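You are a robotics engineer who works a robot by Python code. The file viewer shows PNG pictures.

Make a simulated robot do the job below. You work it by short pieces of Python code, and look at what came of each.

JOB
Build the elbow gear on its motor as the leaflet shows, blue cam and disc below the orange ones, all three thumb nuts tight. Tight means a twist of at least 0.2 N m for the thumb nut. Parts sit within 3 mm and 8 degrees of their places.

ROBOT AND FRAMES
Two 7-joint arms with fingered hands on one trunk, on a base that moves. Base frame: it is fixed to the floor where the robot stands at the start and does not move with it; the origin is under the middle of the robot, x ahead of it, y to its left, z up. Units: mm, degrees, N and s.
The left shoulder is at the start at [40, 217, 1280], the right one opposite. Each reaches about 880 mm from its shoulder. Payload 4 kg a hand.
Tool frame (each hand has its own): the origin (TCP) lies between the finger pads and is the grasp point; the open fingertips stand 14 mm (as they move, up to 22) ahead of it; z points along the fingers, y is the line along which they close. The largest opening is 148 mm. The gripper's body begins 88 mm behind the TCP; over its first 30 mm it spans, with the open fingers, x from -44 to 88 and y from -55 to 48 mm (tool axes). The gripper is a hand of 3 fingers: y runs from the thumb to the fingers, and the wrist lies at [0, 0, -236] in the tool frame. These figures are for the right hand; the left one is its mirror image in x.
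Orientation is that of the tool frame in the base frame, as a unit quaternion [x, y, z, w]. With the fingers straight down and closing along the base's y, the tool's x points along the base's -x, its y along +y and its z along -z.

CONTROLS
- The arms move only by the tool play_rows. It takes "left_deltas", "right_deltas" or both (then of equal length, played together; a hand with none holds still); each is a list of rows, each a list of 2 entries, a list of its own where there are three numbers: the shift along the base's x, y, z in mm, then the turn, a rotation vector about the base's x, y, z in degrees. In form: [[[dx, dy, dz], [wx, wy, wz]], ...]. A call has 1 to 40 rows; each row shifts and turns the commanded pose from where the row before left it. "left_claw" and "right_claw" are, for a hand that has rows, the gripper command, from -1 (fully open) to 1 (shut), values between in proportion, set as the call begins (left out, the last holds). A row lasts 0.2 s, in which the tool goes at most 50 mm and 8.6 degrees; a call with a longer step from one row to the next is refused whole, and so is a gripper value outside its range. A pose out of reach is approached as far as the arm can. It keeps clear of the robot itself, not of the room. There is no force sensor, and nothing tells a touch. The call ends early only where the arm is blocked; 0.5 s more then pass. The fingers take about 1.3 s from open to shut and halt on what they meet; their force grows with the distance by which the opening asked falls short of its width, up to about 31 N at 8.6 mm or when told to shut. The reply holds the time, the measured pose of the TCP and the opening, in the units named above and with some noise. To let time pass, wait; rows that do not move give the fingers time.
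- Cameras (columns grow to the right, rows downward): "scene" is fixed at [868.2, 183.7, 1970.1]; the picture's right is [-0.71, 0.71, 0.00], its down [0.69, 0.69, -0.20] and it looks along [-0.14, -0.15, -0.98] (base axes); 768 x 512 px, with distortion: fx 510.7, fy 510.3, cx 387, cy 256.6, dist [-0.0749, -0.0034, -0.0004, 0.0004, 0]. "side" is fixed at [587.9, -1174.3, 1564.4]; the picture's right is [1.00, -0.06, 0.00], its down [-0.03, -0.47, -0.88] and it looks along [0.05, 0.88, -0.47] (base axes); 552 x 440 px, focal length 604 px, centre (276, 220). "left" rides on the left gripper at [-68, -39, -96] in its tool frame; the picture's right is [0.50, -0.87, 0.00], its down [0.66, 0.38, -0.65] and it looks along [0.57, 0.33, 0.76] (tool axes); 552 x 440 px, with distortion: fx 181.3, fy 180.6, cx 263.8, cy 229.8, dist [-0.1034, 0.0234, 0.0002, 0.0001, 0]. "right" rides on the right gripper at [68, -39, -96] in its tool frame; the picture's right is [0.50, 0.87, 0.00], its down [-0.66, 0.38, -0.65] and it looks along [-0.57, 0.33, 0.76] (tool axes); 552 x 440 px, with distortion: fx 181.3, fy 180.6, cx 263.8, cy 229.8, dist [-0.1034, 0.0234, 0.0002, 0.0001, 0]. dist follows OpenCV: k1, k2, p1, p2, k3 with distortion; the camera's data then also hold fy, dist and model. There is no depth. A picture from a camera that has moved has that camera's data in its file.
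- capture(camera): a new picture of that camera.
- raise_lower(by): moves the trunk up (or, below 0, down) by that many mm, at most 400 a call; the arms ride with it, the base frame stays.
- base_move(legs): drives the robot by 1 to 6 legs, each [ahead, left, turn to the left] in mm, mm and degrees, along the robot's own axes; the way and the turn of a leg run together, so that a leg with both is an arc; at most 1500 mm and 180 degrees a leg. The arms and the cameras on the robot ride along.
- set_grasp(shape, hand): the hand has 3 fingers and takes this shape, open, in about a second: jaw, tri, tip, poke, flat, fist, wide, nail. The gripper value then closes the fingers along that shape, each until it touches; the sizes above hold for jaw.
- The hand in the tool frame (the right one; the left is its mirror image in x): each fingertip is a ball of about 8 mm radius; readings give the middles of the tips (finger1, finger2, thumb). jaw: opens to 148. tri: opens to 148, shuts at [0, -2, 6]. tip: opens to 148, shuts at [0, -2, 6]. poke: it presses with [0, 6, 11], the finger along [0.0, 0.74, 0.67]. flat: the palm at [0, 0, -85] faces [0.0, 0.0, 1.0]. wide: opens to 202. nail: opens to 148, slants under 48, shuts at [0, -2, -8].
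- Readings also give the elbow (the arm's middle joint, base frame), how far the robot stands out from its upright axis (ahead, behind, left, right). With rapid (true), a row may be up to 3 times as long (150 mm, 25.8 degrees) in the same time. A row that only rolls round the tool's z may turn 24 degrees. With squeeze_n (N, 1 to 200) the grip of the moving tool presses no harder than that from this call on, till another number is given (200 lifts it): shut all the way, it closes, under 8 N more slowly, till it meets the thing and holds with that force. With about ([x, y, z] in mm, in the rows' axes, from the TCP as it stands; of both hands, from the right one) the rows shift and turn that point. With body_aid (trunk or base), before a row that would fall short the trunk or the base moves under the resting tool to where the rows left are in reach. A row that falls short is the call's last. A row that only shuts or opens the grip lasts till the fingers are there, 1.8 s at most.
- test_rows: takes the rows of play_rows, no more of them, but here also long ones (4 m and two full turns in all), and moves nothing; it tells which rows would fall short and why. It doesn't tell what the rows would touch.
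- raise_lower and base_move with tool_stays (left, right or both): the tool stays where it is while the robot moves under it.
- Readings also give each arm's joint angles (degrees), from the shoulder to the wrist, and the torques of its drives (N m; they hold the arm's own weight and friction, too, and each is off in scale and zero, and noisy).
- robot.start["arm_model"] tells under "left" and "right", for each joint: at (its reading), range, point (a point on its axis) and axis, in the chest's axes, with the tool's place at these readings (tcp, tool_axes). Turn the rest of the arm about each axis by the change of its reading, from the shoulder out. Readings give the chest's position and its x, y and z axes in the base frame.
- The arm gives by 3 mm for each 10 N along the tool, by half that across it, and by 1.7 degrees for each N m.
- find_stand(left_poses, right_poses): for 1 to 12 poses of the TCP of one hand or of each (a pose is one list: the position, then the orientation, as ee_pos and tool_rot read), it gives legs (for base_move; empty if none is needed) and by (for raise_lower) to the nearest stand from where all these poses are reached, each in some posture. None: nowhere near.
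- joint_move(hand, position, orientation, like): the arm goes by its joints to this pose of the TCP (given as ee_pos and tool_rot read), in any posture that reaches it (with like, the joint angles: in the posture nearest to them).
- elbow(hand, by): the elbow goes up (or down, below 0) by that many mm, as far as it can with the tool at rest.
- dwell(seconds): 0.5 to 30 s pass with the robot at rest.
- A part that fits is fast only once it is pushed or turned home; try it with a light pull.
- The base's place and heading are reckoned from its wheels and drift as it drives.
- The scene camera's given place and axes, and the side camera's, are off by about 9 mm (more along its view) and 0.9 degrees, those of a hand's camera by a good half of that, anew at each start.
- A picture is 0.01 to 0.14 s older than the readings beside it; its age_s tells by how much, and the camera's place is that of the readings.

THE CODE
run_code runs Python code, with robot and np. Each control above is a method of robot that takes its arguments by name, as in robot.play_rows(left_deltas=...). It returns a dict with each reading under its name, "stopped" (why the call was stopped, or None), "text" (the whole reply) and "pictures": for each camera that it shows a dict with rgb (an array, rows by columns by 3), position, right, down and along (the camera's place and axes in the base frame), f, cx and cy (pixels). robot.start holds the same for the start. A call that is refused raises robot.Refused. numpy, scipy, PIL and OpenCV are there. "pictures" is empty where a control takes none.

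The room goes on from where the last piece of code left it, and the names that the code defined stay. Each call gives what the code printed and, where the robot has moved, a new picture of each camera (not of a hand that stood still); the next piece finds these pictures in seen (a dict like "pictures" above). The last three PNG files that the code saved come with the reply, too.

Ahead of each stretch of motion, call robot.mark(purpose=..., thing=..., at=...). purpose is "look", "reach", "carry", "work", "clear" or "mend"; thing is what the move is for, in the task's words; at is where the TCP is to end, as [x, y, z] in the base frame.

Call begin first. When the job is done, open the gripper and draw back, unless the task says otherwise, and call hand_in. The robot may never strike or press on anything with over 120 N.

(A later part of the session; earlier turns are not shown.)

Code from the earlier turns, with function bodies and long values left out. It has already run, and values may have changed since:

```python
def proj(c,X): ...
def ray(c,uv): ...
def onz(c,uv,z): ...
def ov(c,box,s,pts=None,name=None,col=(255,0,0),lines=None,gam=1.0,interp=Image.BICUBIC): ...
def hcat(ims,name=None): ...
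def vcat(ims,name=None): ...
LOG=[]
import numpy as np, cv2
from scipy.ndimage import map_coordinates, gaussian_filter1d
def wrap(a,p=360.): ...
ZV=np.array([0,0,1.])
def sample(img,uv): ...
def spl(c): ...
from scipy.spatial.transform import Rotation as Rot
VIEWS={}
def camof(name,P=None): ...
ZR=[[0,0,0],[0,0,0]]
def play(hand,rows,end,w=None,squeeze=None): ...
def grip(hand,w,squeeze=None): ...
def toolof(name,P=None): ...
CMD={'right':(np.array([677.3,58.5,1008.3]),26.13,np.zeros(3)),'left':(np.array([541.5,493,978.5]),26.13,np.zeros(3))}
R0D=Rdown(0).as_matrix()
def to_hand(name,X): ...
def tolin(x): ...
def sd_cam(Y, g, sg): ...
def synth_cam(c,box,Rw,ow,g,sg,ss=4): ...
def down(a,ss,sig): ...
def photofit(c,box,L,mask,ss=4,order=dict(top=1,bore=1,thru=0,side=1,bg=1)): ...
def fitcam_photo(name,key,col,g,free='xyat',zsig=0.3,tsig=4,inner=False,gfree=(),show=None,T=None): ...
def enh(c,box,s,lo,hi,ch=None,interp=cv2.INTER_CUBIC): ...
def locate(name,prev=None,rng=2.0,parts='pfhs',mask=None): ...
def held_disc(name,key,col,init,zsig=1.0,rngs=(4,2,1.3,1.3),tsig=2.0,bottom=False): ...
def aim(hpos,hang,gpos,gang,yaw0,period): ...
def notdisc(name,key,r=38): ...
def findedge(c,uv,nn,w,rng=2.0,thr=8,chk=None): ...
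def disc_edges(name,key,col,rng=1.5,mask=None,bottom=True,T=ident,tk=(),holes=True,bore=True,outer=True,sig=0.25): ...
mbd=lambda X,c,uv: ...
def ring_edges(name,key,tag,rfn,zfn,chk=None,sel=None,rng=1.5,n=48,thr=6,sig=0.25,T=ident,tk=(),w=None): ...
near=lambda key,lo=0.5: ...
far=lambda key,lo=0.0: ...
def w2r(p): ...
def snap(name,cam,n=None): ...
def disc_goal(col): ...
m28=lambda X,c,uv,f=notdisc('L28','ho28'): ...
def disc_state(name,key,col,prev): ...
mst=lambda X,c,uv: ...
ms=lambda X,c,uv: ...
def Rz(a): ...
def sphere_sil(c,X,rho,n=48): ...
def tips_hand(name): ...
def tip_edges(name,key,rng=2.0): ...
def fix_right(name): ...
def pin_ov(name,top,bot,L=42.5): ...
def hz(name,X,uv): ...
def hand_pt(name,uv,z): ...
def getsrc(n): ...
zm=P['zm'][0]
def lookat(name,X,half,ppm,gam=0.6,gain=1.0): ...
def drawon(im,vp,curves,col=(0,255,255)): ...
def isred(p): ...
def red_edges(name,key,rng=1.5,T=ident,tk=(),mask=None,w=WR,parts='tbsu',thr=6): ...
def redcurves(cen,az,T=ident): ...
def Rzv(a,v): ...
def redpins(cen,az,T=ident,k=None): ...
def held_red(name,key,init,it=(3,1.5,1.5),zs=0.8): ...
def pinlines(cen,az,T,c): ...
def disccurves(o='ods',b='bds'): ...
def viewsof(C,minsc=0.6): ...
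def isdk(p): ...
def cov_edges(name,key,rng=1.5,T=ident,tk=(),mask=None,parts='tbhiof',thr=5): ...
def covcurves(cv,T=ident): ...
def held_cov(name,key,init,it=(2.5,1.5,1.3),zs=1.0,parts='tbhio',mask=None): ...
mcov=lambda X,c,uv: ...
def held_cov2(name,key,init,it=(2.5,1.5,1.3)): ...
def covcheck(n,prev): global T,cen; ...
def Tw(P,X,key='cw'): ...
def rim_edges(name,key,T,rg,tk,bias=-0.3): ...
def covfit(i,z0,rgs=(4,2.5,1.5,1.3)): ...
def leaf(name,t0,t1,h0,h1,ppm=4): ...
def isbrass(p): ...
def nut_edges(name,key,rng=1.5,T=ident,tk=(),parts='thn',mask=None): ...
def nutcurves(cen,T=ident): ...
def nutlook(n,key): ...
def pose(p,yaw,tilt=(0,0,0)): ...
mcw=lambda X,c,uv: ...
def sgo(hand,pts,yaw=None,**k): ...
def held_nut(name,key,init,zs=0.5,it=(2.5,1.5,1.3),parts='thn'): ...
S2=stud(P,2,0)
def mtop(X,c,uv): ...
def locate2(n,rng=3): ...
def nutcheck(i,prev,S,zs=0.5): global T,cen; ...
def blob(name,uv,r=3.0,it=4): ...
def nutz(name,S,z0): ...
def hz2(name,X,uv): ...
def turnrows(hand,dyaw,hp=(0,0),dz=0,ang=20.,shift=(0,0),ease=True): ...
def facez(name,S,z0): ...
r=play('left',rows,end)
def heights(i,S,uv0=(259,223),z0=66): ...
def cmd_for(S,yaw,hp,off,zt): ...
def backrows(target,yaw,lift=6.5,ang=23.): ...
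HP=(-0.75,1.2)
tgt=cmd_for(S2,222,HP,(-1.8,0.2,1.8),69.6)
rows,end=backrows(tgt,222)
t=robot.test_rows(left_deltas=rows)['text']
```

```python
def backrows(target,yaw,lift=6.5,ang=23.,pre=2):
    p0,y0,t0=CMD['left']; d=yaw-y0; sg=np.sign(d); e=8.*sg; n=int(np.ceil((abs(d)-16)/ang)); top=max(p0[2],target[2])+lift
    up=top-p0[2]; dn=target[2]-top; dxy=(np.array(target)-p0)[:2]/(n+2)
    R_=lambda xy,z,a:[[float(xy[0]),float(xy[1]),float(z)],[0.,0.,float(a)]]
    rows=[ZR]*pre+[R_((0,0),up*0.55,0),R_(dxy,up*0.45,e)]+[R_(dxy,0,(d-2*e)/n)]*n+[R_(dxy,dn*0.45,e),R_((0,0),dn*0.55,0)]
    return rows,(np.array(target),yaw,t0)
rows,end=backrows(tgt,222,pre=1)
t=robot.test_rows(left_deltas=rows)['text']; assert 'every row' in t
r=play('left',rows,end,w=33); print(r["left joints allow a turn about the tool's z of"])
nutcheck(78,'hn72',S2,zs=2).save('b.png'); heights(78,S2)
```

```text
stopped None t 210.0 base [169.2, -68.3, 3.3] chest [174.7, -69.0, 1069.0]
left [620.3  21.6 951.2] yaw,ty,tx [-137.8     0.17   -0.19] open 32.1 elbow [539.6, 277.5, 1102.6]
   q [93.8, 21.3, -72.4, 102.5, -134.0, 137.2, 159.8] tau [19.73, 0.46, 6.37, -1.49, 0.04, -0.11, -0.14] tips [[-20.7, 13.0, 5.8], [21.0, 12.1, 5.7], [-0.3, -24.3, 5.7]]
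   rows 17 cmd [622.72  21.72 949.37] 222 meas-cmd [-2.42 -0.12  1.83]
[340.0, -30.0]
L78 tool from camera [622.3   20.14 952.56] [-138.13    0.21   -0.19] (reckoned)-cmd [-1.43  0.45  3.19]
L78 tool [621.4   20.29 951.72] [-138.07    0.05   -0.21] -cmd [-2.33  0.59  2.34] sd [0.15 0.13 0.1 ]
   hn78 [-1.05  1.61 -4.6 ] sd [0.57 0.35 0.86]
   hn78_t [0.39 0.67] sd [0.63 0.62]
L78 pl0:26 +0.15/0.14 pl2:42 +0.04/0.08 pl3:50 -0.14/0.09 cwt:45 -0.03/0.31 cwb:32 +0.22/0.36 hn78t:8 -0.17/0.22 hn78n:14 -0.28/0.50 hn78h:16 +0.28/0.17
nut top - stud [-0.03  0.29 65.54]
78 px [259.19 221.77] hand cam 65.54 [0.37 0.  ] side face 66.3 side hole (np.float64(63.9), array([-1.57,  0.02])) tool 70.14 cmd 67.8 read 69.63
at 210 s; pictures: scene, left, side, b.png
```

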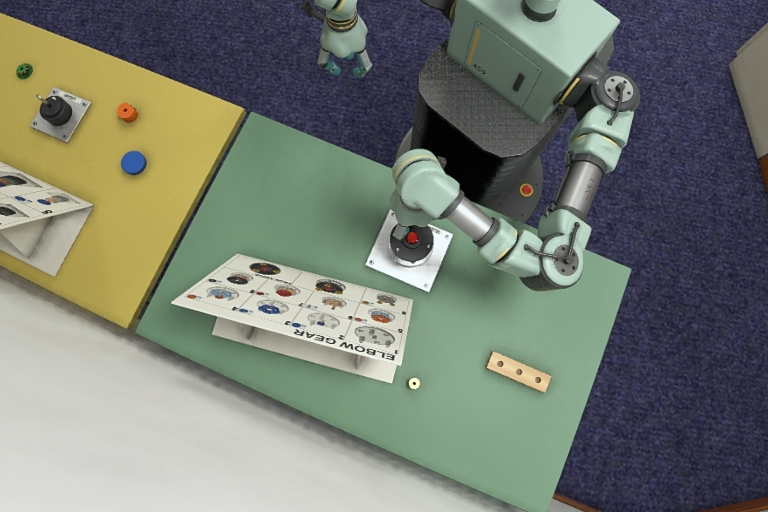

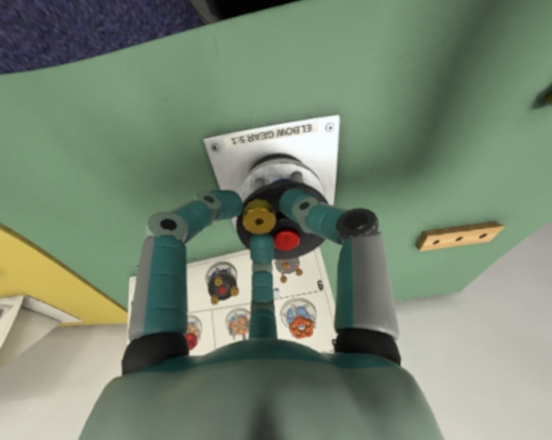

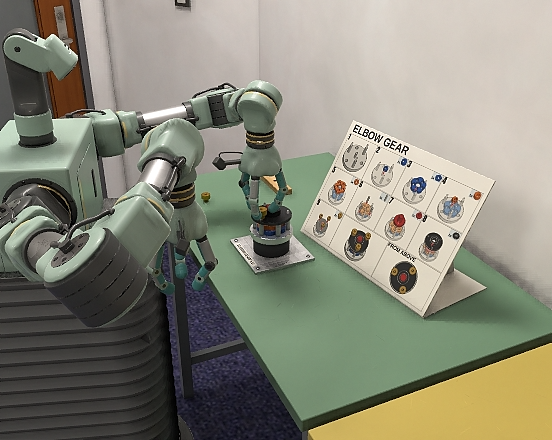

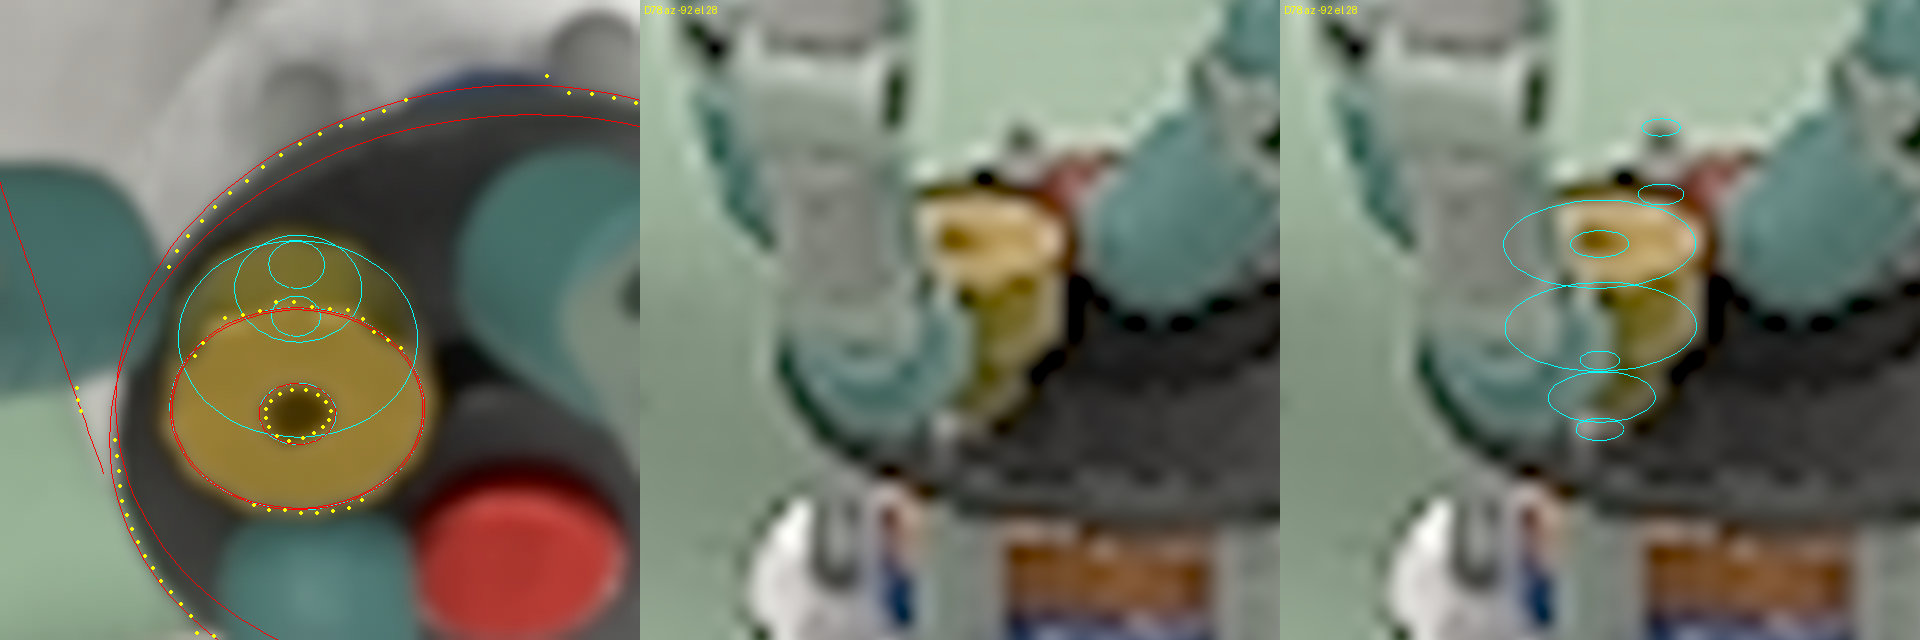

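```python
def fk(q,rd):
    am=robot.start['arm_model']['left']; pts=np.array(am['point'],float); ax=np.array(am['axis'],float); tcp=np.array(am['tcp'],float); TA=np.array(am['tool_axes'],float)
    for i in range(7):
        Rm=Rot.from_rotvec(ax[i]/np.linalg.norm(ax[i])*np.radians(q[i]-am['at'][i])).as_matrix(); o=pts[i].copy()
        pts[i+1:]=(pts[i+1:]-o)@Rm.T+o; ax[i+1:]=ax[i+1:]@Rm.T; tcp=(tcp-o)@Rm.T+o; TA=TA@Rm.T
    A=np.array(rd['chest axes']); c=np.array(rd['chest position'])
    return pts@A+c,ax@A,tcp@A+c
def sideforce(rd,base=(-0.08,-0.07)):
    pts,ax,tcp=fk(rd['left_joint angles'],rd); J=np.cross(ax,(tcp-6*ZV-pts)/1000.)
    t=np.array(rd['left_joint torques'])[4:6]-base; return np.linalg.solve(-J[4:6,:2],t)
for m in ('L61','L66','L73','L74','L75','L76','L77','L78'):
    rd=VIEWS[m]['read']; print(m,'yaw',rd['cmd']['left'][1],'force on the hand',sideforce(rd).round(1),'tau7',rd['left_joint torques'][6],fk(rd['left_joint angles'],rd)[2].round(0))
```

```text
L61 yaw 33.5 force on the hand [-0.2  1.9] tau7 -0.06 [644.  47. 937.]
L66 yaw 21.75 force on the hand [-1.2  4.1] tau7 -0.05 [641.  52. 958.]
L73 yaw 203.0 force on the hand [ 0.3 -0.2] tau7 -0.08 [616.  24. 957.]
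L74 yaw 203.0 force on the hand [ 0.4 -0.9] tau7 -0.04 [616.  23. 955.]
L75 yaw 141.0 force on the hand [ 1.7 -1.1] tau7 -0.15 [619.  21. 954.]
L76 yaw 81.0 force on the hand [-0.8 -4.2] tau7 -0.17 [619.  20. 953.]
L77 yaw -49.0 force on the hand [-3.3  0.4] tau7 -0.15 [616.  19. 953.]
L78 yaw 222 force on the hand [0.3 1.1] tau7 -0.14 [615.  20. 955.]
at 210 s; pictures: none, as the robot has not moved
```

```python
robot.mark(purpose='work',thing='thumb nut',at=[float(v) for v in CMD['left'][0]])
r=grip('left',0,7.5)
snap('L79','left'); 
HP=(-0.4,1.4)
rows,end=turnrows('left',-282,HP,-1.3,ang=20,shift=(0.3,0.0))
t=robot.test_rows(left_deltas=rows)['text']; assert 'every row' in t
r=play('left',rows,end); print(r["left joints allow a turn about the tool's z of"],sideforce(r))
im=nutcheck(80,'hn72',S2,zs=1); heights(80,S2)
vcat([im,hcat([ov(camof(m),(230,192,290,252),8,gam=0.7) for m in('L78','L79','L80')])]).save('b.png')
```

```text
stopped None t 211.1 base [169.2, -68.3, 3.3] chest [174.5, -68.3, 1068.0]
left [622.   22.7 952. ] yaw,ty,tx [-137.91    0.17   -0.19] open 19.4 elbow [540.4, 276.2, 1100.9]
   q [93.8, 21.3, -72.5, 102.4, -134.0, 137.1, 159.7] tau [20.3, 0.12, 6.91, -1.32, 0.03, -0.06, -0.06] tips [[-17.2, 9.0, 6.0], [15.4, 9.8, 6.6], [0.0, -17.1, 5.7]]
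   rows 1 cmd [622.72  21.72 949.37] 222 meas-cmd [-0.72  0.98  2.63]
L79 tool from camera [622.88  20.22 952.83] [-138.22    0.24   -0.18] (reckoned)-cmd [-0.84  0.53  3.46]
stopped None t 214.9 base [169.2, -68.3, 3.3] chest [175.3, -67.6, 1070.5]
left [621.5  20.1 950.6] yaw,ty,tx [-59.75   0.    -0.  ] open 20.1 elbow [511.0, 281.0, 1203.7]
   q [113.0, 22.3, -99.7, 102.7, -101.6, 102.3, -107.5] tau [19.47, 0.16, 6.76, -3.14, -0.41, -0.6, -0.16] tips [[-15.7, 9.0, 5.6], [15.4, 9.8, 6.6], [0.0, -17.1, 5.7]]
   rows 16 cmd [623.24  19.9  948.07] -60 meas-cmd [-1.74  0.2   2.53]
[60.0, -310.0] [-1.9   1.68]
L80 tool from camera [621.83  18.11 950.12] [-60.31  -0.21   0.01] (reckoned)-cmd [-2.4   0.24  2.04]
L80 tool [622.33  18.51 950.2 ] [-60.18  -0.28   0.08] -cmd [-1.91  0.64  2.13] sd [0.16 0.13 0.1 ]
   hn80 [-1.13  1.09 -3.96] sd [0.46 0.27 0.67]
   hn80_t [ 0.07 -0.14] sd [0.61 0.57]
L80 pl0:50 +0.01/0.21 pl1:19 +0.10/0.05 pl3:49 -0.03/0.13 cwt:42 +0.03/0.25 cwb:29 +0.03/0.26 hn80t:15 +0.13/0.27 hn80n:8 -0.31/0.41 hn80h:16 +0.14/0.13
nut top - stud [-0.55  0.54 64.67]
80 px [259.74 222.02] hand cam 65.2 [0.66 0.01] side face 63.14 side hole (np.float64(65.7), array([-0.34, -0.  ])) tool 68.63 cmd 66.5 read 69.03
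at 215 s; pictures: scene, left, side, b.png
```

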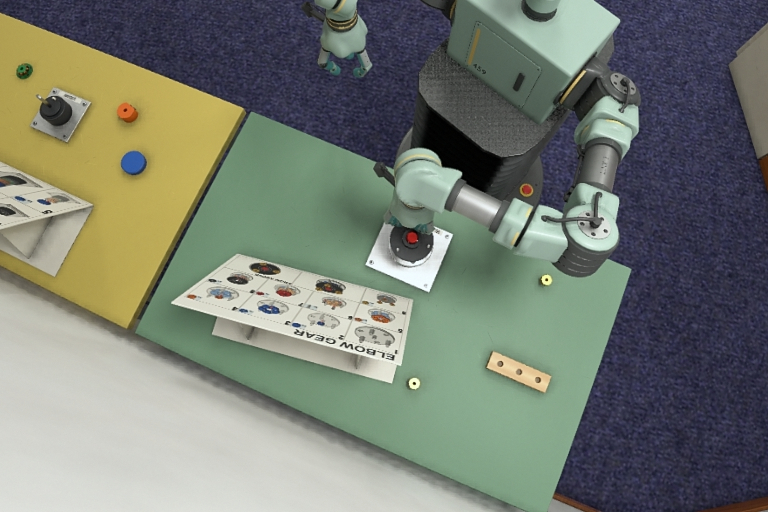

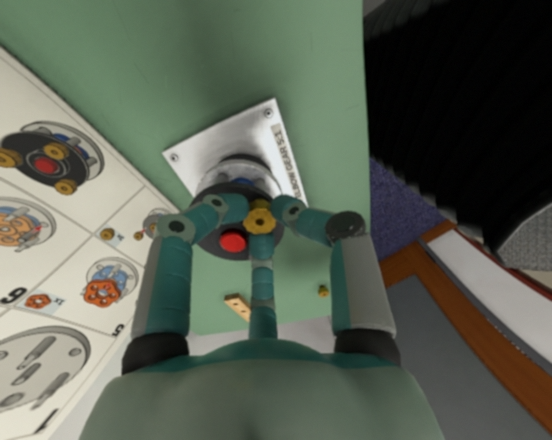

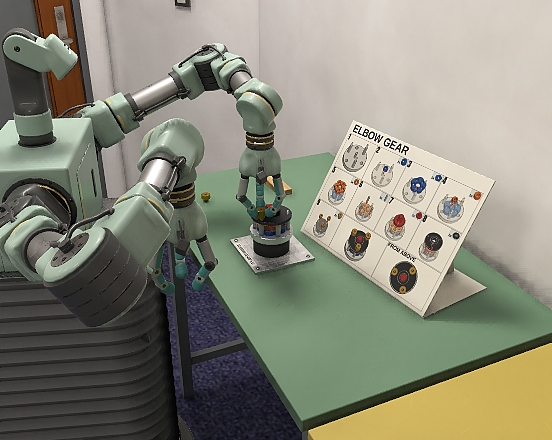

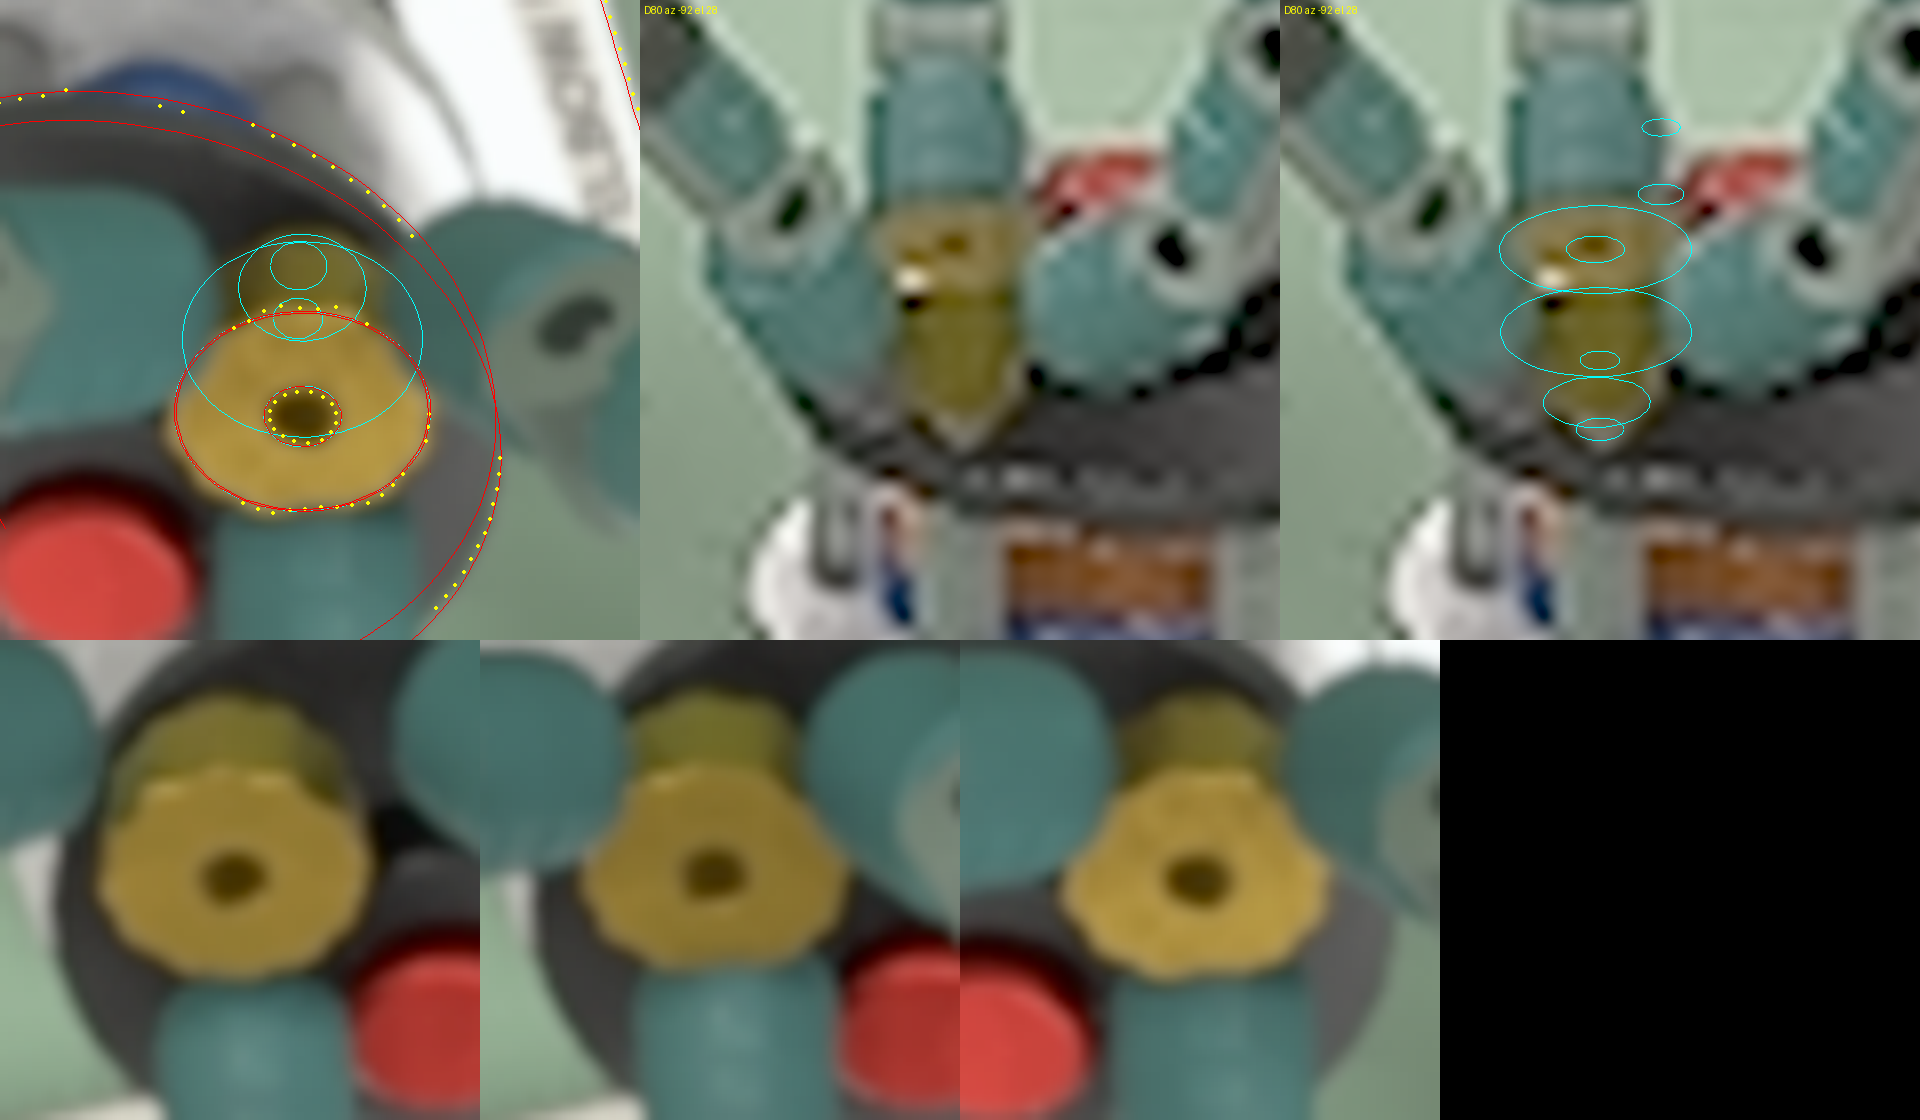

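```python
def lobes(name,zrel=None):
    """phase (deg, hand frame, mod 30) and strength of the head's 12 lobes"""
    c=camof(name); p,R=toolof(name); A=R@R0D.T; uv=blob(name,(259.5,221.5),7); zrel=-4. if zrel is None else zrel
    cen=onz(c,uv[None],p[2]+zrel)[0] if False else None
    v=ray(c,uv[None])[0]; cen=c['position']+v*((p[2]+zrel-c['position'][2])/v[2])
    a=np.arange(0,360,1.5); rs=np.arange(10.6,12.9,0.4)
    X=cen+(np.stack([np.cos(np.radians(a)),np.sin(np.radians(a)),0*a],1)@A.T)[:,None,:]*rs[None,:,None]
    col=sample(spl(VIEWS[name]),proj(c,X.reshape(-1,3)).reshape(len(a),len(rs),2)).mean(1)@np.array([.6,.4,-.3])
    col=col-gaussian_filter1d(col,8,mode='wrap'); z=(col*np.exp(12j*np.radians(a))).mean()
    return round(np.degrees(np.angle(z))/12,1),round(abs(z),2)
print([(m,lobes(m)) for m in('L71','L72','L73','L74','L75','L76','L77','L78','L79','L80')])
IDX=[80]
def windback(S,yaw,zt,hp=(-0.6,1.0),off=(-2.2,0.5,2.3),w=33):
    tgt=cmd_for(S,yaw,hp,off,zt); rows,end=backrows(tgt,yaw,pre=1)
    t=robot.test_rows(left_deltas=rows)['text']; assert 'every row' in t,t
    robot.mark(purpose='reach',thing='thumb nut',at=[float(v) for v in tgt])
    return play('left',rows,end,w=w)
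def stroke(dyaw,dz,hp,sq=7.5,ang=20,shift=(0.3,0)):
    robot.mark(purpose='work',thing='thumb nut',at=[float(v) for v in CMD['left'][0]+dz*ZV])
    r=grip('left',0,sq); IDX[0]+=1; a='L%d'%IDX[0]; snap(a,'left',12)
    rows,end=turnrows('left',dyaw,hp,dz,ang=ang,shift=shift)
    t=robot.test_rows(left_deltas=rows)['text']; assert 'every row' in t,t
    r=play('left',rows,end); print('   side force',sideforce(r).round(1)); return a
def measure(S,z0=64):
    IDX[0]+=1; i=IDX[0]; snap('L%d'%i,'left'); snap('D%d'%i,'side',12); locate2('L%d'%i); heights(i,S,(259.5,221.5),z0); return 'L%d'%i
windback(S2,222,69.4); a=measure(S2)
b_=stroke(-282,-0.8,(-0.3,1.0)); c_=measure(S2)
print([(m,lobes(m)) for m in(a,b_,c_)])
hcat([ov(camof(m),(230,192,290,252),8,gam=0.7) for m in(a,b_,c_)]).save('b.png')
```

```text
[('L71', (np.float64(2.6), np.float64(0.82))), ('L72', (np.float64(-0.0), np.float64(0.93))), ('L73', (np.float64(0.5), np.float64(1.13))), ('L74', (np.float64(2.6), np.float64(1.11))), ('L75', (np.float64(12.7), np.float64(0.39))), ('L76', (np.float64(9.3), np.float64(0.72))), ('L77', (np.float64(8.0), np.float64(1.63))), ('L78', (np.float64(5.3), np.float64(2.04))), ('L79', (np.float64(6.3), np.float64(0.86))), ('L80', (np.float64(10.8), np.float64(1.77)))]
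stopped None t 219.7 base [169.2, -68.3, 3.3] chest [175.7, -68.5, 1066.9]
left [622.   21.8 951.1] yaw,ty,tx [-137.91    0.24   -0.34] open 32.1 elbow [538.6, 277.6, 1106.3]
   q [94.5, 21.5, -73.5, 102.2, -132.2, 135.3, 160.6] tau [19.54, -0.48, 6.37, -1.78, -0.06, -0.11, -0.13] tips [[-20.7, 11.6, 5.7], [22.0, 12.5, 6.0], [0.1, -24.1, 6.5]]
   rows 17 cmd [623.36  21.38 948.67] 222 meas-cmd [-1.36  0.42  2.43]
L81 tool from camera [622.78  19.81 951.8 ] [-138.25    0.24   -0.28] (reckoned)-cmd [-1.58  0.47  3.12]
L81 tool [622.32  19.56 950.34] [-138.23    0.11   -0.34] -cmd [-2.05  0.22  1.67] sd [0.15 0.13 0.1 ]
81 px [260.16 221.52] hand cam 64.8 [0.14 0.01] side face 65.26 side hole (np.float64(65.12), array([-0.55,  0.  ])) tool 68.77 cmd 67.1 read 69.53
stopped None t 221.1 base [169.2, -68.3, 3.3] chest [175.9, -68.6, 1066.9]
left [621.5  20.8 950.5] yaw,ty,tx [-138.06    0.28   -0.23] open 20.0 elbow [541.2, 275.6, 1104.0]
   q [94.5, 21.5, -73.5, 102.3, -132.2, 135.2, 160.6] tau [21.17, 0.72, 7.1, -1.27, 0.06, 0.1, -0.13] tips [[-16.3, 8.9, 6.1], [16.2, 9.7, 5.7], [0.0, -18.4, 5.7]]
   rows 1 cmd [623.36  21.38 948.67] 222 meas-cmd [-1.86 -0.58  1.83]
L82 tool from camera [622.71  19.35 951.78] [-138.39    0.25   -0.33] (reckoned)-cmd [-1.66  0.01  3.1 ]
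stopped None t 224.8 base [169.2, -68.3, 3.3] chest [173.9, -69.3, 1071.6]
left [623.   20.9 949.8] yaw,ty,tx [-59.9   -0.36  -0.07] open 19.2 elbow [511.6, 280.2, 1207.3]
   q [113.4, 22.2, -100.8, 102.7, -100.7, 100.9, -107.2] tau [20.52, -0.04, 7.19, -4.01, -0.42, -0.42, -0.14] tips [[-16.3, 8.9, 6.1], [16.2, 9.7, 5.7], [0.0, -18.4, 5.7]]
   rows 16 cmd [623.84  20.07 947.87] -60 meas-cmd [-0.84  0.83  1.93]
   side force [-1.7  0.7]
L83 tool from camera [623.35  18.81 949.76] [-60.22  -0.23  -0.1 ] (reckoned)-cmd [-1.48  0.78  1.89]
L83 tool [623.34  18.68 949.56] [-60.21  -0.36   0.02] -cmd [-1.49  0.65  1.69] sd [0.15 0.13 0.1 ]
83 px [261.26 221.69] hand cam 64.42 [0.8 0. ] side face 62.0 side hole (np.float64(65.76), array([-0.29,  0.  ])) tool 67.99 cmd 66.3 read 68.23
[('L81', (np.float64(0.4), np.float64(1.7))), ('L82', (np.float64(-2.9), np.float64(0.91))), ('L83', (np.float64(-3.8), np.float64(1.35)))]
at 225 s; pictures: scene, side, b.png
```

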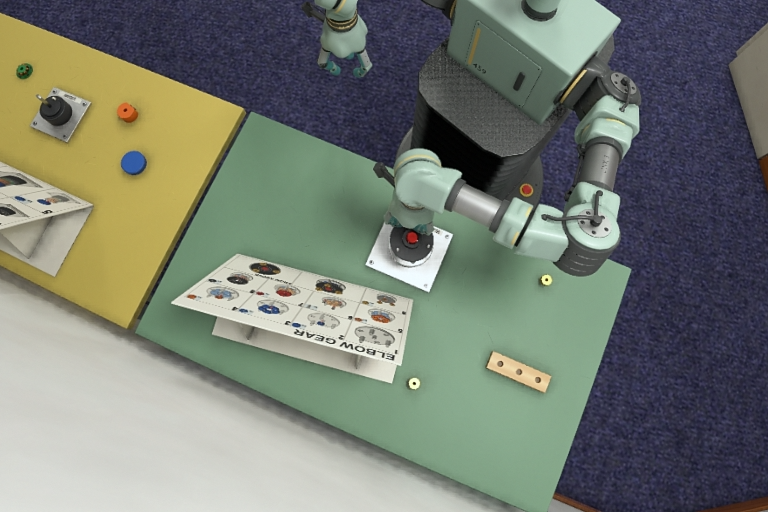

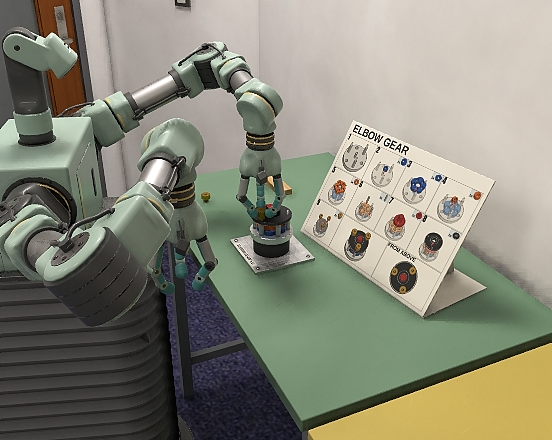

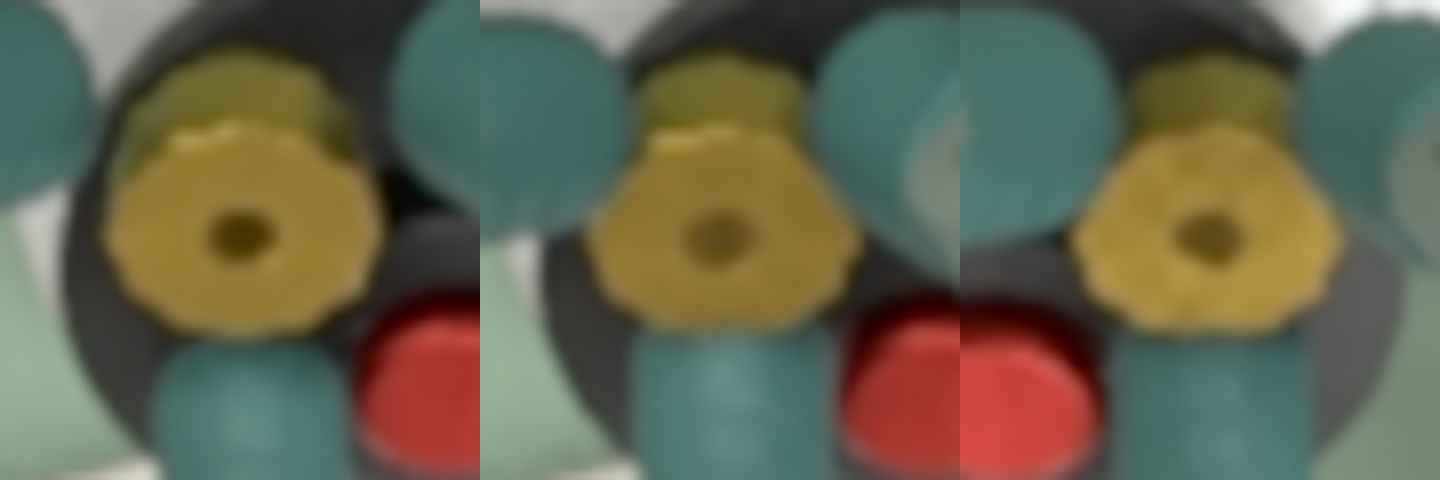

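```python
ims=[]
for j in range(2):
    windback(S2,222,69.2); a=measure(S2)
    b_=stroke(-282,-0.75,(-0.3,0.8)); c_=measure(S2)
    lb=[lobes(m) for m in(a,b_,c_)]; print('LOBES',[(float(u),float(v)) for u,v in lb],'tau7',LOG[-1]['left_joint torques'][6])
    ims.append(hcat([ov(camof(m),(230,192,290,252),7,gam=0.7) for m in(a,b_,c_)]))
    if abs(wrap(lb[2][0]-lb[1][0],30))>7: print('slip?'); break
vcat(ims).save('b.png')
```

```text
stopped None t 229.5 base [169.2, -68.3, 3.3] chest [174.2, -69.5, 1068.7]
left [622.9  22.4 950.7] yaw,ty,tx [-137.91    0.35   -0.38] open 31.7 elbow [535.8, 279.6, 1108.1]
   q [95.3, 21.8, -74.9, 102.1, -130.2, 133.1, 161.8] tau [19.6, -0.28, 6.43, -1.95, -0.06, -0.11, -0.14] tips [[-20.8, 12.0, 5.4], [21.9, 13.5, 6.7], [0.5, -25.2, 5.8]]
   rows 17 cmd [623.36  21.38 948.47] 222 meas-cmd [-0.46  1.02  2.23]
L84 tool from camera [624.62  19.05 950.18] [-138.39    0.3    -0.44] (reckoned)-cmd [ 0.25 -0.28  1.7 ]
L84 tool [623.08  20.18 949.89] [-138.26    0.15   -0.41] -cmd [-1.29  0.84  1.42] sd [0.15 0.13 0.1 ]
84 px [259.43 220.11] hand cam 63.76 [0.04 0.  ] side face 65.3 side hole (np.float64(66.22), array([-2.68,  0.03])) tool 68.32 cmd 66.9 read 69.13
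stopped None t 230.7 base [169.2, -68.3, 3.3] chest [174.4, -69.6, 1068.7]
left [623.6  21.5 950.3] yaw,ty,tx [-138.06    0.35   -0.38] open 20.0 elbow [537.4, 279.8, 1109.0]
   q [95.3, 21.7, -74.9, 102.1, -130.2, 133.0, 161.7] tau [20.18, -0.22, 7.11, -1.43, 0.01, -0.05, -0.05] tips [[-15.6, 8.3, 5.4], [15.1, 8.6, 6.2], [0.2, -18.2, 5.9]]
   rows 1 cmd [623.36  21.38 948.47] 222 meas-cmd [0.24 0.12 1.83]
L85 tool from camera [624.17  19.65 951.23] [-138.47    0.29   -0.32] (reckoned)-cmd [-0.2   0.31  2.76]
stopped None t 234.4 base [169.2, -68.3, 3.3] chest [175.7, -68.3, 1069.3]
left [622.5  21.6 948.8] yaw,ty,tx [-59.85  -0.24  -0.27] open 18.9 elbow [512.5, 283.5, 1206.5]
   q [114.0, 22.3, -101.2, 102.6, -100.1, 100.5, -107.3] tau [19.84, 0.28, 7.17, -3.64, -0.5, -0.63, -0.15] tips [[-15.6, 8.3, 5.4], [15.1, 8.6, 6.2], [0.2, -18.2, 5.9]]
   rows 16 cmd [623.88  20.32 947.72] -60 meas-cmd [-1.38  1.28  1.08]
   side force [-2.3  1.5]
L86 tool from camera [623.21  20.87 950.13] [-60.25  -0.18  -0.13] (reckoned)-cmd [-1.68  2.59  2.4 ]
L86 tool [623.34  19.33 949.06] [-60.18  -0.31  -0.09] -cmd [-1.54  1.05  1.33] sd [0.15 0.13 0.1 ]
86 px [261.34 220.88] hand cam 63.72 [0.91 0.01] side face 61.14 side hole (np.float64(63.92), array([-0.13, -0.  ])) tool 67.48 cmd 66.15 read 67.23
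LOBES [(-14.7, 1.56), (14.9, 1.51), (-12.5, 1.26)] tau7 -0.15
stopped None t 239.0 base [169.2, -68.3, 3.3] chest [176.1, -68.4, 1069.1]
left [623.2  23.  949.9] yaw,ty,tx [-137.69    0.13   -0.3 ] open 31.3 elbow [537.3, 280.6, 1116.1]
   q [96.2, 22.0, -76.1, 102.2, -128.4, 131.2, 163.1] tau [19.5, -0.35, 6.39, -1.78, -0.08, -0.12, -0.09] tips [[-20.8, 12.3, 5.6], [20.8, 11.9, 6.6], [0.4, -24.3, 5.7]]
   rows 17 cmd [623.36  21.38 948.47] 222 meas-cmd [-0.16  1.62  1.43]
L87 tool from camera [624.38  19.89 951.36] [-138.09    0.16   -0.48] (reckoned)-cmd [0.02 0.56 2.89]
L87 tool [623.42  20.19 950.49] [-138.02    0.01   -0.41] -cmd [-0.95  0.86  2.02] sd [0.15 0.13 0.1 ]
87 px [259.42 218.76] hand cam 63.16 [-0.04 -0.01] side face 64.48 side hole (np.float64(58.5), array([-0.77,  0.01])) tool 68.92 cmd 66.9 read 68.33
stopped None t 240.1 base [169.2, -68.3, 3.3] chest [176.1, -68.4, 1069.0]
left [623.2  23.1 949.4] yaw,ty,tx [-137.91    0.24   -0.34] open 18.9 elbow [537.3, 280.6, 1116.1]
   q [96.2, 22.0, -76.2, 102.2, -128.4, 131.1, 163.0] tau [19.76, 0.28, 6.96, -1.56, -0.12, -0.18, -0.06] tips [[-17.0, 10.1, 6.2], [15.2, 8.8, 6.1], [-0.1, -18.4, 5.1]]
   rows 1 cmd [623.36  21.38 948.47] 222 meas-cmd [-0.16  1.72  0.93]
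L88 tool from camera [624.39  20.05 950.84] [-138.23    0.18   -0.45] (reckoned)-cmd [0.02 0.72 2.37]
stopped None t 243.8 base [169.2, -68.3, 3.3] chest [175.5, -68.3, 1069.3]
left [622.7  21.1 948.6] yaw,ty,tx [-59.84   0.02  -0.26] open 18.8 elbow [512.9, 278.9, 1209.1]
   q [114.2, 22.1, -101.6, 102.3, -99.5, 100.3, -107.6] tau [20.6, 0.58, 7.33, -4.01, -0.88, -0.76, -0.15] tips [[-16.4, 9.3, 6.0], [15.2, 8.3, 6.0], [-0.1, -16.8, 6.4]]
   rows 16 cmd [623.88  20.32 947.72] -60 meas-cmd [-1.18  0.78  0.88]
   side force [-3.7  0.8]
L89 tool from camera [623.33  19.82 951.13] [-60.31  -0.03   0.02] (reckoned)-cmd [-1.55  1.54  3.41]
L89 tool [623.12  19.14 949.41] [-60.17  -0.09   0.04] -cmd [-1.76  0.86  1.69] sd [0.15 0.13 0.1 ]
89 px [260.79 220.16] hand cam 62.96 [0.68 0.01] side face 60.1 side hole (np.float64(63.12), array([-0.11,  0.  ])) tool 67.84 cmd 66.15 read 67.03
LOBES [(5.5, 1.92), (3.6, 0.8), (10.8, 1.38)] tau7 -0.15
slip?
at 244 s; pictures: scene, side, b.png
```

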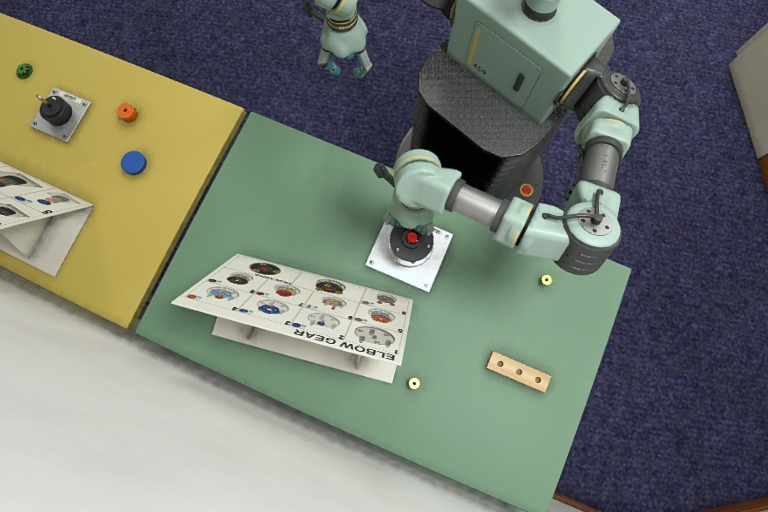

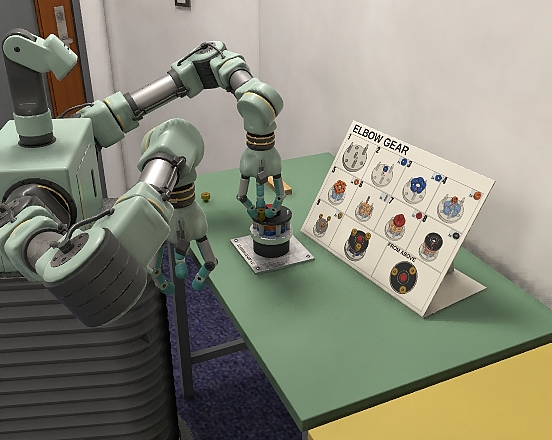

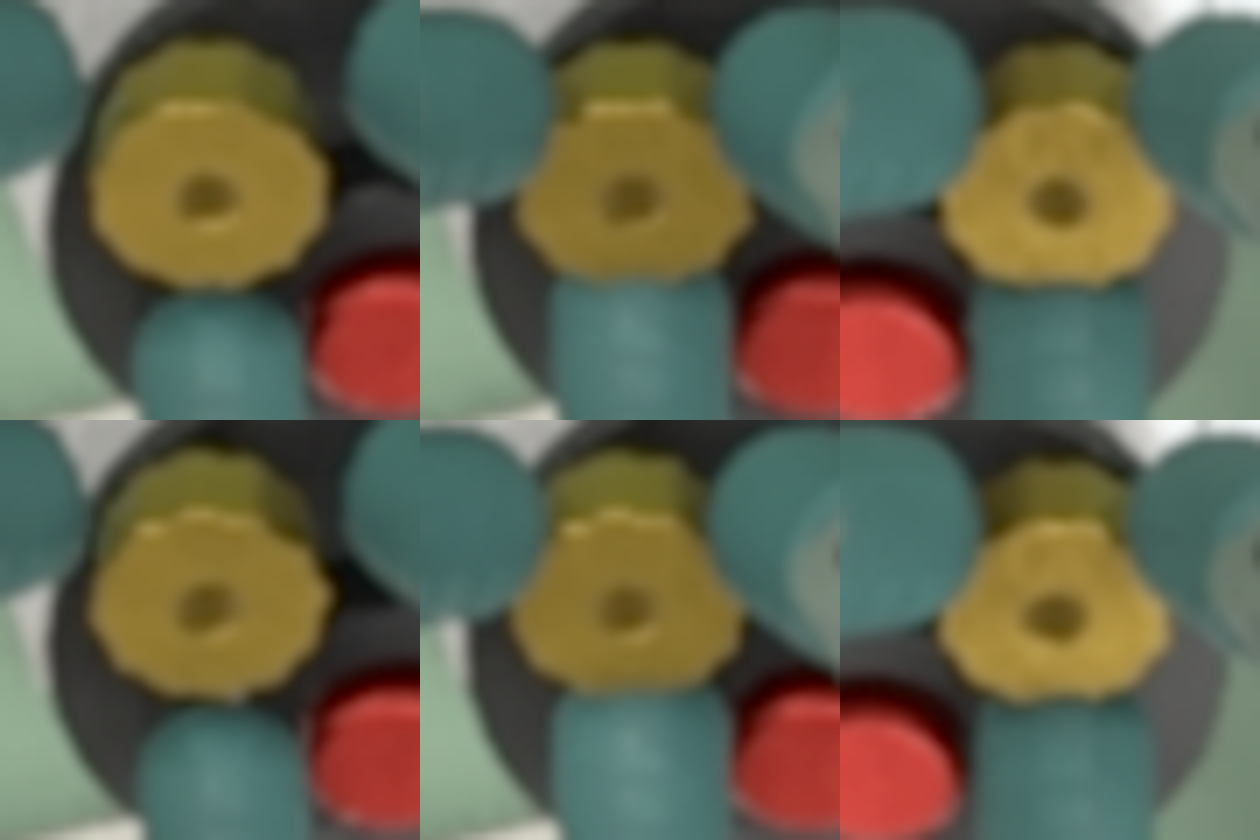

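```python
def cycle(S,y0,dy,zt,hp=(-0.3,0.8),shift=(-0.3,0),sq=7.5,off=(-1.5,0.7,2.0),dz=-0.75):
    windback(S,y0,zt,off=off); a=measure(S)
    b_=stroke(dy,dz,hp,sq,shift=shift); c_=measure(S)
    lb=[lobes(m,-5) for m in(a,b_,c_)]; print('LOBES',[(float(u),float(v)) for u,v in lb],'tau7',LOG[-1]['left_joint torques'][6])
    return hcat([ov(camof(m),(230,190,290,250),7,gam=0.7) for m in(a,b_,c_)]+[lookat('D'+c_[1:],S+(zm+52)*ZV,30,7,0.6)[0]])
cycle(S2,222,-282,68.4,shift=(0.0,0.2)).save('b.png')
```

```text
stopped None t 248.6 base [169.2, -68.3, 3.3] chest [176.1, -68.4, 1069.3]
left [622.1  23.  949.2] yaw,ty,tx [-137.8     0.39   -0.27] open 32.7 elbow [535.3, 280.9, 1116.0]
   q [96.9, 22.1, -77.3, 102.1, -127.0, 129.7, 163.9] tau [20.4, -0.43, 6.4, -2.03, 0.01, -0.09, -0.14] tips [[-21.9, 12.3, 5.7], [21.0, 12.0, 6.0], [0.3, -24.0, 6.5]]
   rows 17 cmd [622.66  21.18 947.97] 222 meas-cmd [-0.56  1.82  1.23]
L90 tool from camera [623.23  19.67 951.15] [-138.06    0.36   -0.22] (reckoned)-cmd [-0.44  0.53  3.18]
L90 tool [622.99  20.11 949.31] [-138.07    0.22   -0.26] -cmd [-0.68  0.97  1.34] sd [0.15 0.13 0.1 ]
90 px [259.66 219.58] hand cam 62.38 [ 0.2 -0. ] side face 63.48 side hole (np.float64(62.6), array([-0.74,  0.01])) tool 67.74 cmd 66.4 read 67.63
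stopped None t 249.8 base [169.2, -68.3, 3.3] chest [176.2, -68.6, 1069.3]
left [622.3  22.5 949.2] yaw,ty,tx [-137.91    0.39   -0.27] open 21.3 elbow [538.2, 282.2, 1119.6]
   q [96.9, 22.1, -77.3, 102.1, -127.0, 129.7, 163.8] tau [20.27, 0.52, 6.82, -1.47, 0.17, 0.17, -0.11] tips [[-16.4, 9.1, 6.2], [15.8, 8.4, 6.0], [0.1, -17.7, 6.3]]
   rows 1 cmd [622.66  21.18 947.97] 222 meas-cmd [-0.36  1.32  1.23]
L91 tool from camera [623.4   19.23 951.09] [-138.17    0.34   -0.21] (reckoned)-cmd [-0.27  0.09  3.12]
stopped None t 253.5 base [169.2, -68.3, 3.3] chest [175.8, -68.6, 1069.3]
left [623.   20.8 949. ] yaw,ty,tx [-59.59  -0.26  -0.01] open 21.5 elbow [509.1, 278.6, 1208.2]
   q [114.8, 22.0, -102.3, 102.5, -99.1, 99.5, -106.9] tau [19.38, -0.3, 5.94, -3.38, -0.09, 0.01, -0.24] tips [[-16.0, 8.1, 4.8], [14.8, 8.6, 5.6], [0.3, -17.9, 4.5]]
   rows 16 cmd [622.88  20.32 947.22] -60 meas-cmd [0.12 0.48 1.78]
   side force [ 0.1 -0.5]
L92 tool from camera [623.38  18.9  950.49] [-59.92  -0.32   0.07] (reckoned)-cmd [-0.5   0.61  3.27]
L92 tool [623.39  19.14 949.52] [-59.89  -0.45   0.08] -cmd [-0.49  0.86  2.3 ] sd [0.15 0.13 0.1 ]
92 px [261.54 219.63] hand cam 62.42 [1.   0.02] side face 57.46 side hole (np.float64(63.44), array([-0.19, -0.  ])) tool 67.95 cmd 65.65 read 67.43
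LOBES [(-1.5, 1.59), (1.0, 1.09), (-10.3, 1.24)] tau7 -0.24
at 254 s; pictures: scene, left, side, b.png
```

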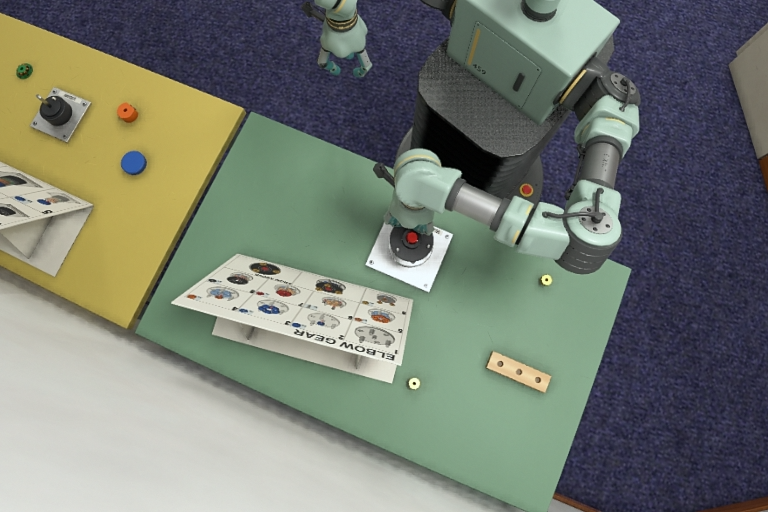

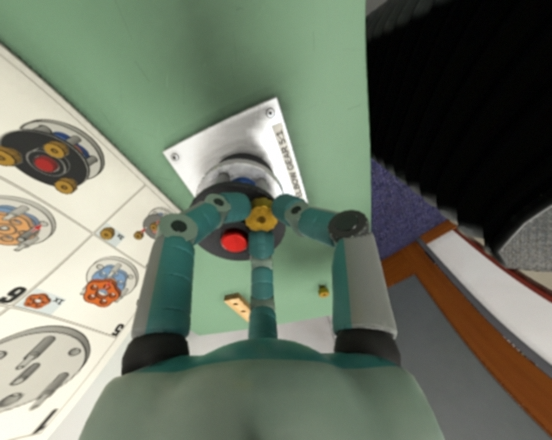

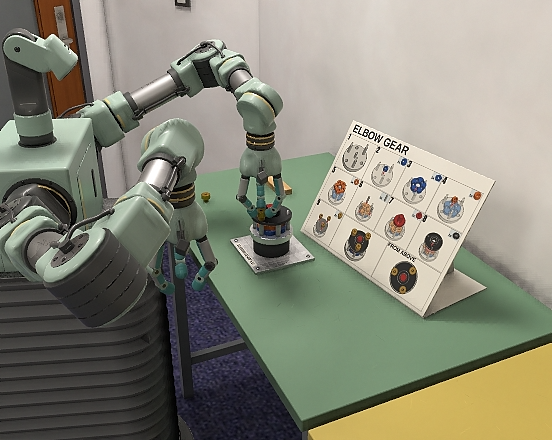

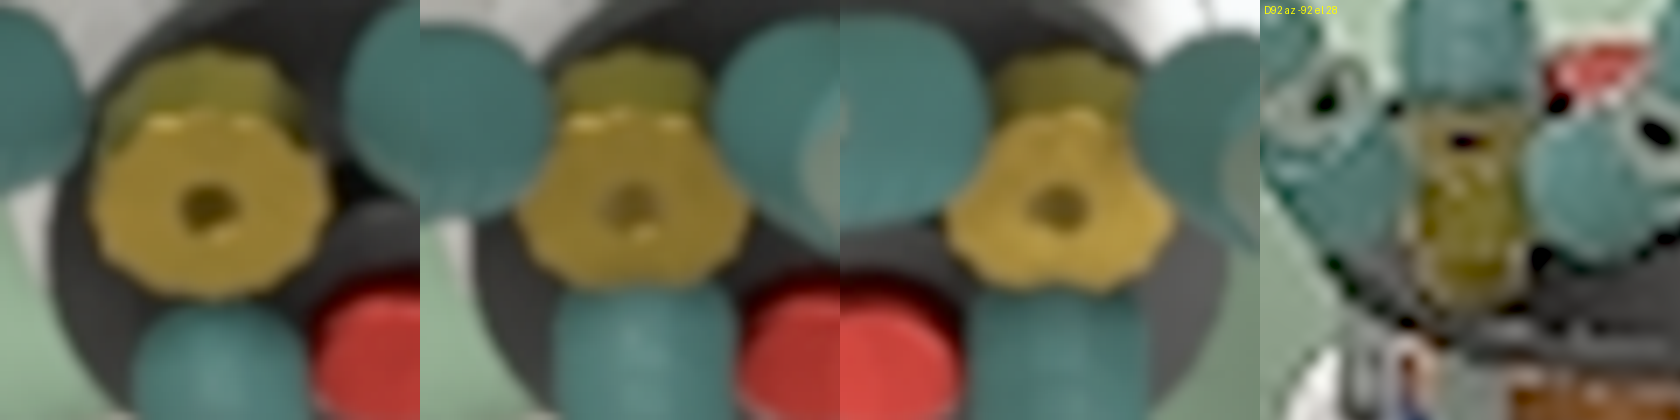

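```python
def regrip_low(S,yaw,zt,off,hp=(-0.6,0.8),w=31):
    tgt=cmd_for(S,yaw,hp,off,zt); robot.mark(purpose='reach',thing='thumb nut',at=[float(v) for v in tgt])
    return sgo('left',[tgt],yaw,w=w,pre=1,ang=8.3,step=3,ease=False)
r=regrip_low(S2,-22,64.8,(-1.0,0.8,1.8)); a=measure(S2,62)
print(lobes(a,-2.8))
p,R=toolof(a); print('nut in hand',to_hand(a,S2+(zm+62)*ZV))
hcat([ov(camof(a),(200,170,320,270),7,gam=0.7),lookat('D'+a[1:],S2+(zm+55)*ZV,45,7.7,0.6)[0]]).save('b.png')
```

```text
stopped None t 255.9 base [169.2, -68.3, 3.3] chest [175.8, -69.0, 1069.6]
left [623.8  21.4 947.9] yaw,ty,tx [-21.79  -0.27   0.18] open 30.9 elbow [512.2, 283.0, 1199.9]
   q [112.4, 22.2, -99.6, 102.7, -102.3, 102.4, -69.3] tau [19.68, 0.57, 6.84, -2.79, -0.03, 0.02, -0.04] tips [[-19.8, 12.1, 5.9], [20.2, 10.9, 5.6], [0.6, -23.2, 6.3]]
   rows 6 cmd [623.53  19.76 944.57] -22 meas-cmd [0.27 1.64 3.33]
L93 tool from camera [624.16  19.22 948.24] [-22.06  -0.23   0.3 ] (reckoned)-cmd [-0.37  1.5   3.66]
L93 tool [624.15  18.88 946.94] [-22.06  -0.4    0.24] -cmd [-0.38  1.16  2.37] sd [0.14 0.11 0.09]
93 px [261.57 223.2 ] hand cam 63.26 [0.78 0.01] side face 63.04 side hole (np.float64(59.66), array([-0.97,  0.01])) tool 65.37 cmd 63.0 read 66.33
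(np.float64(9.9), np.float64(0.81))
nut in hand [-1.05  0.22 -3.36]
at 256 s; pictures: scene, left, side, b.png
```

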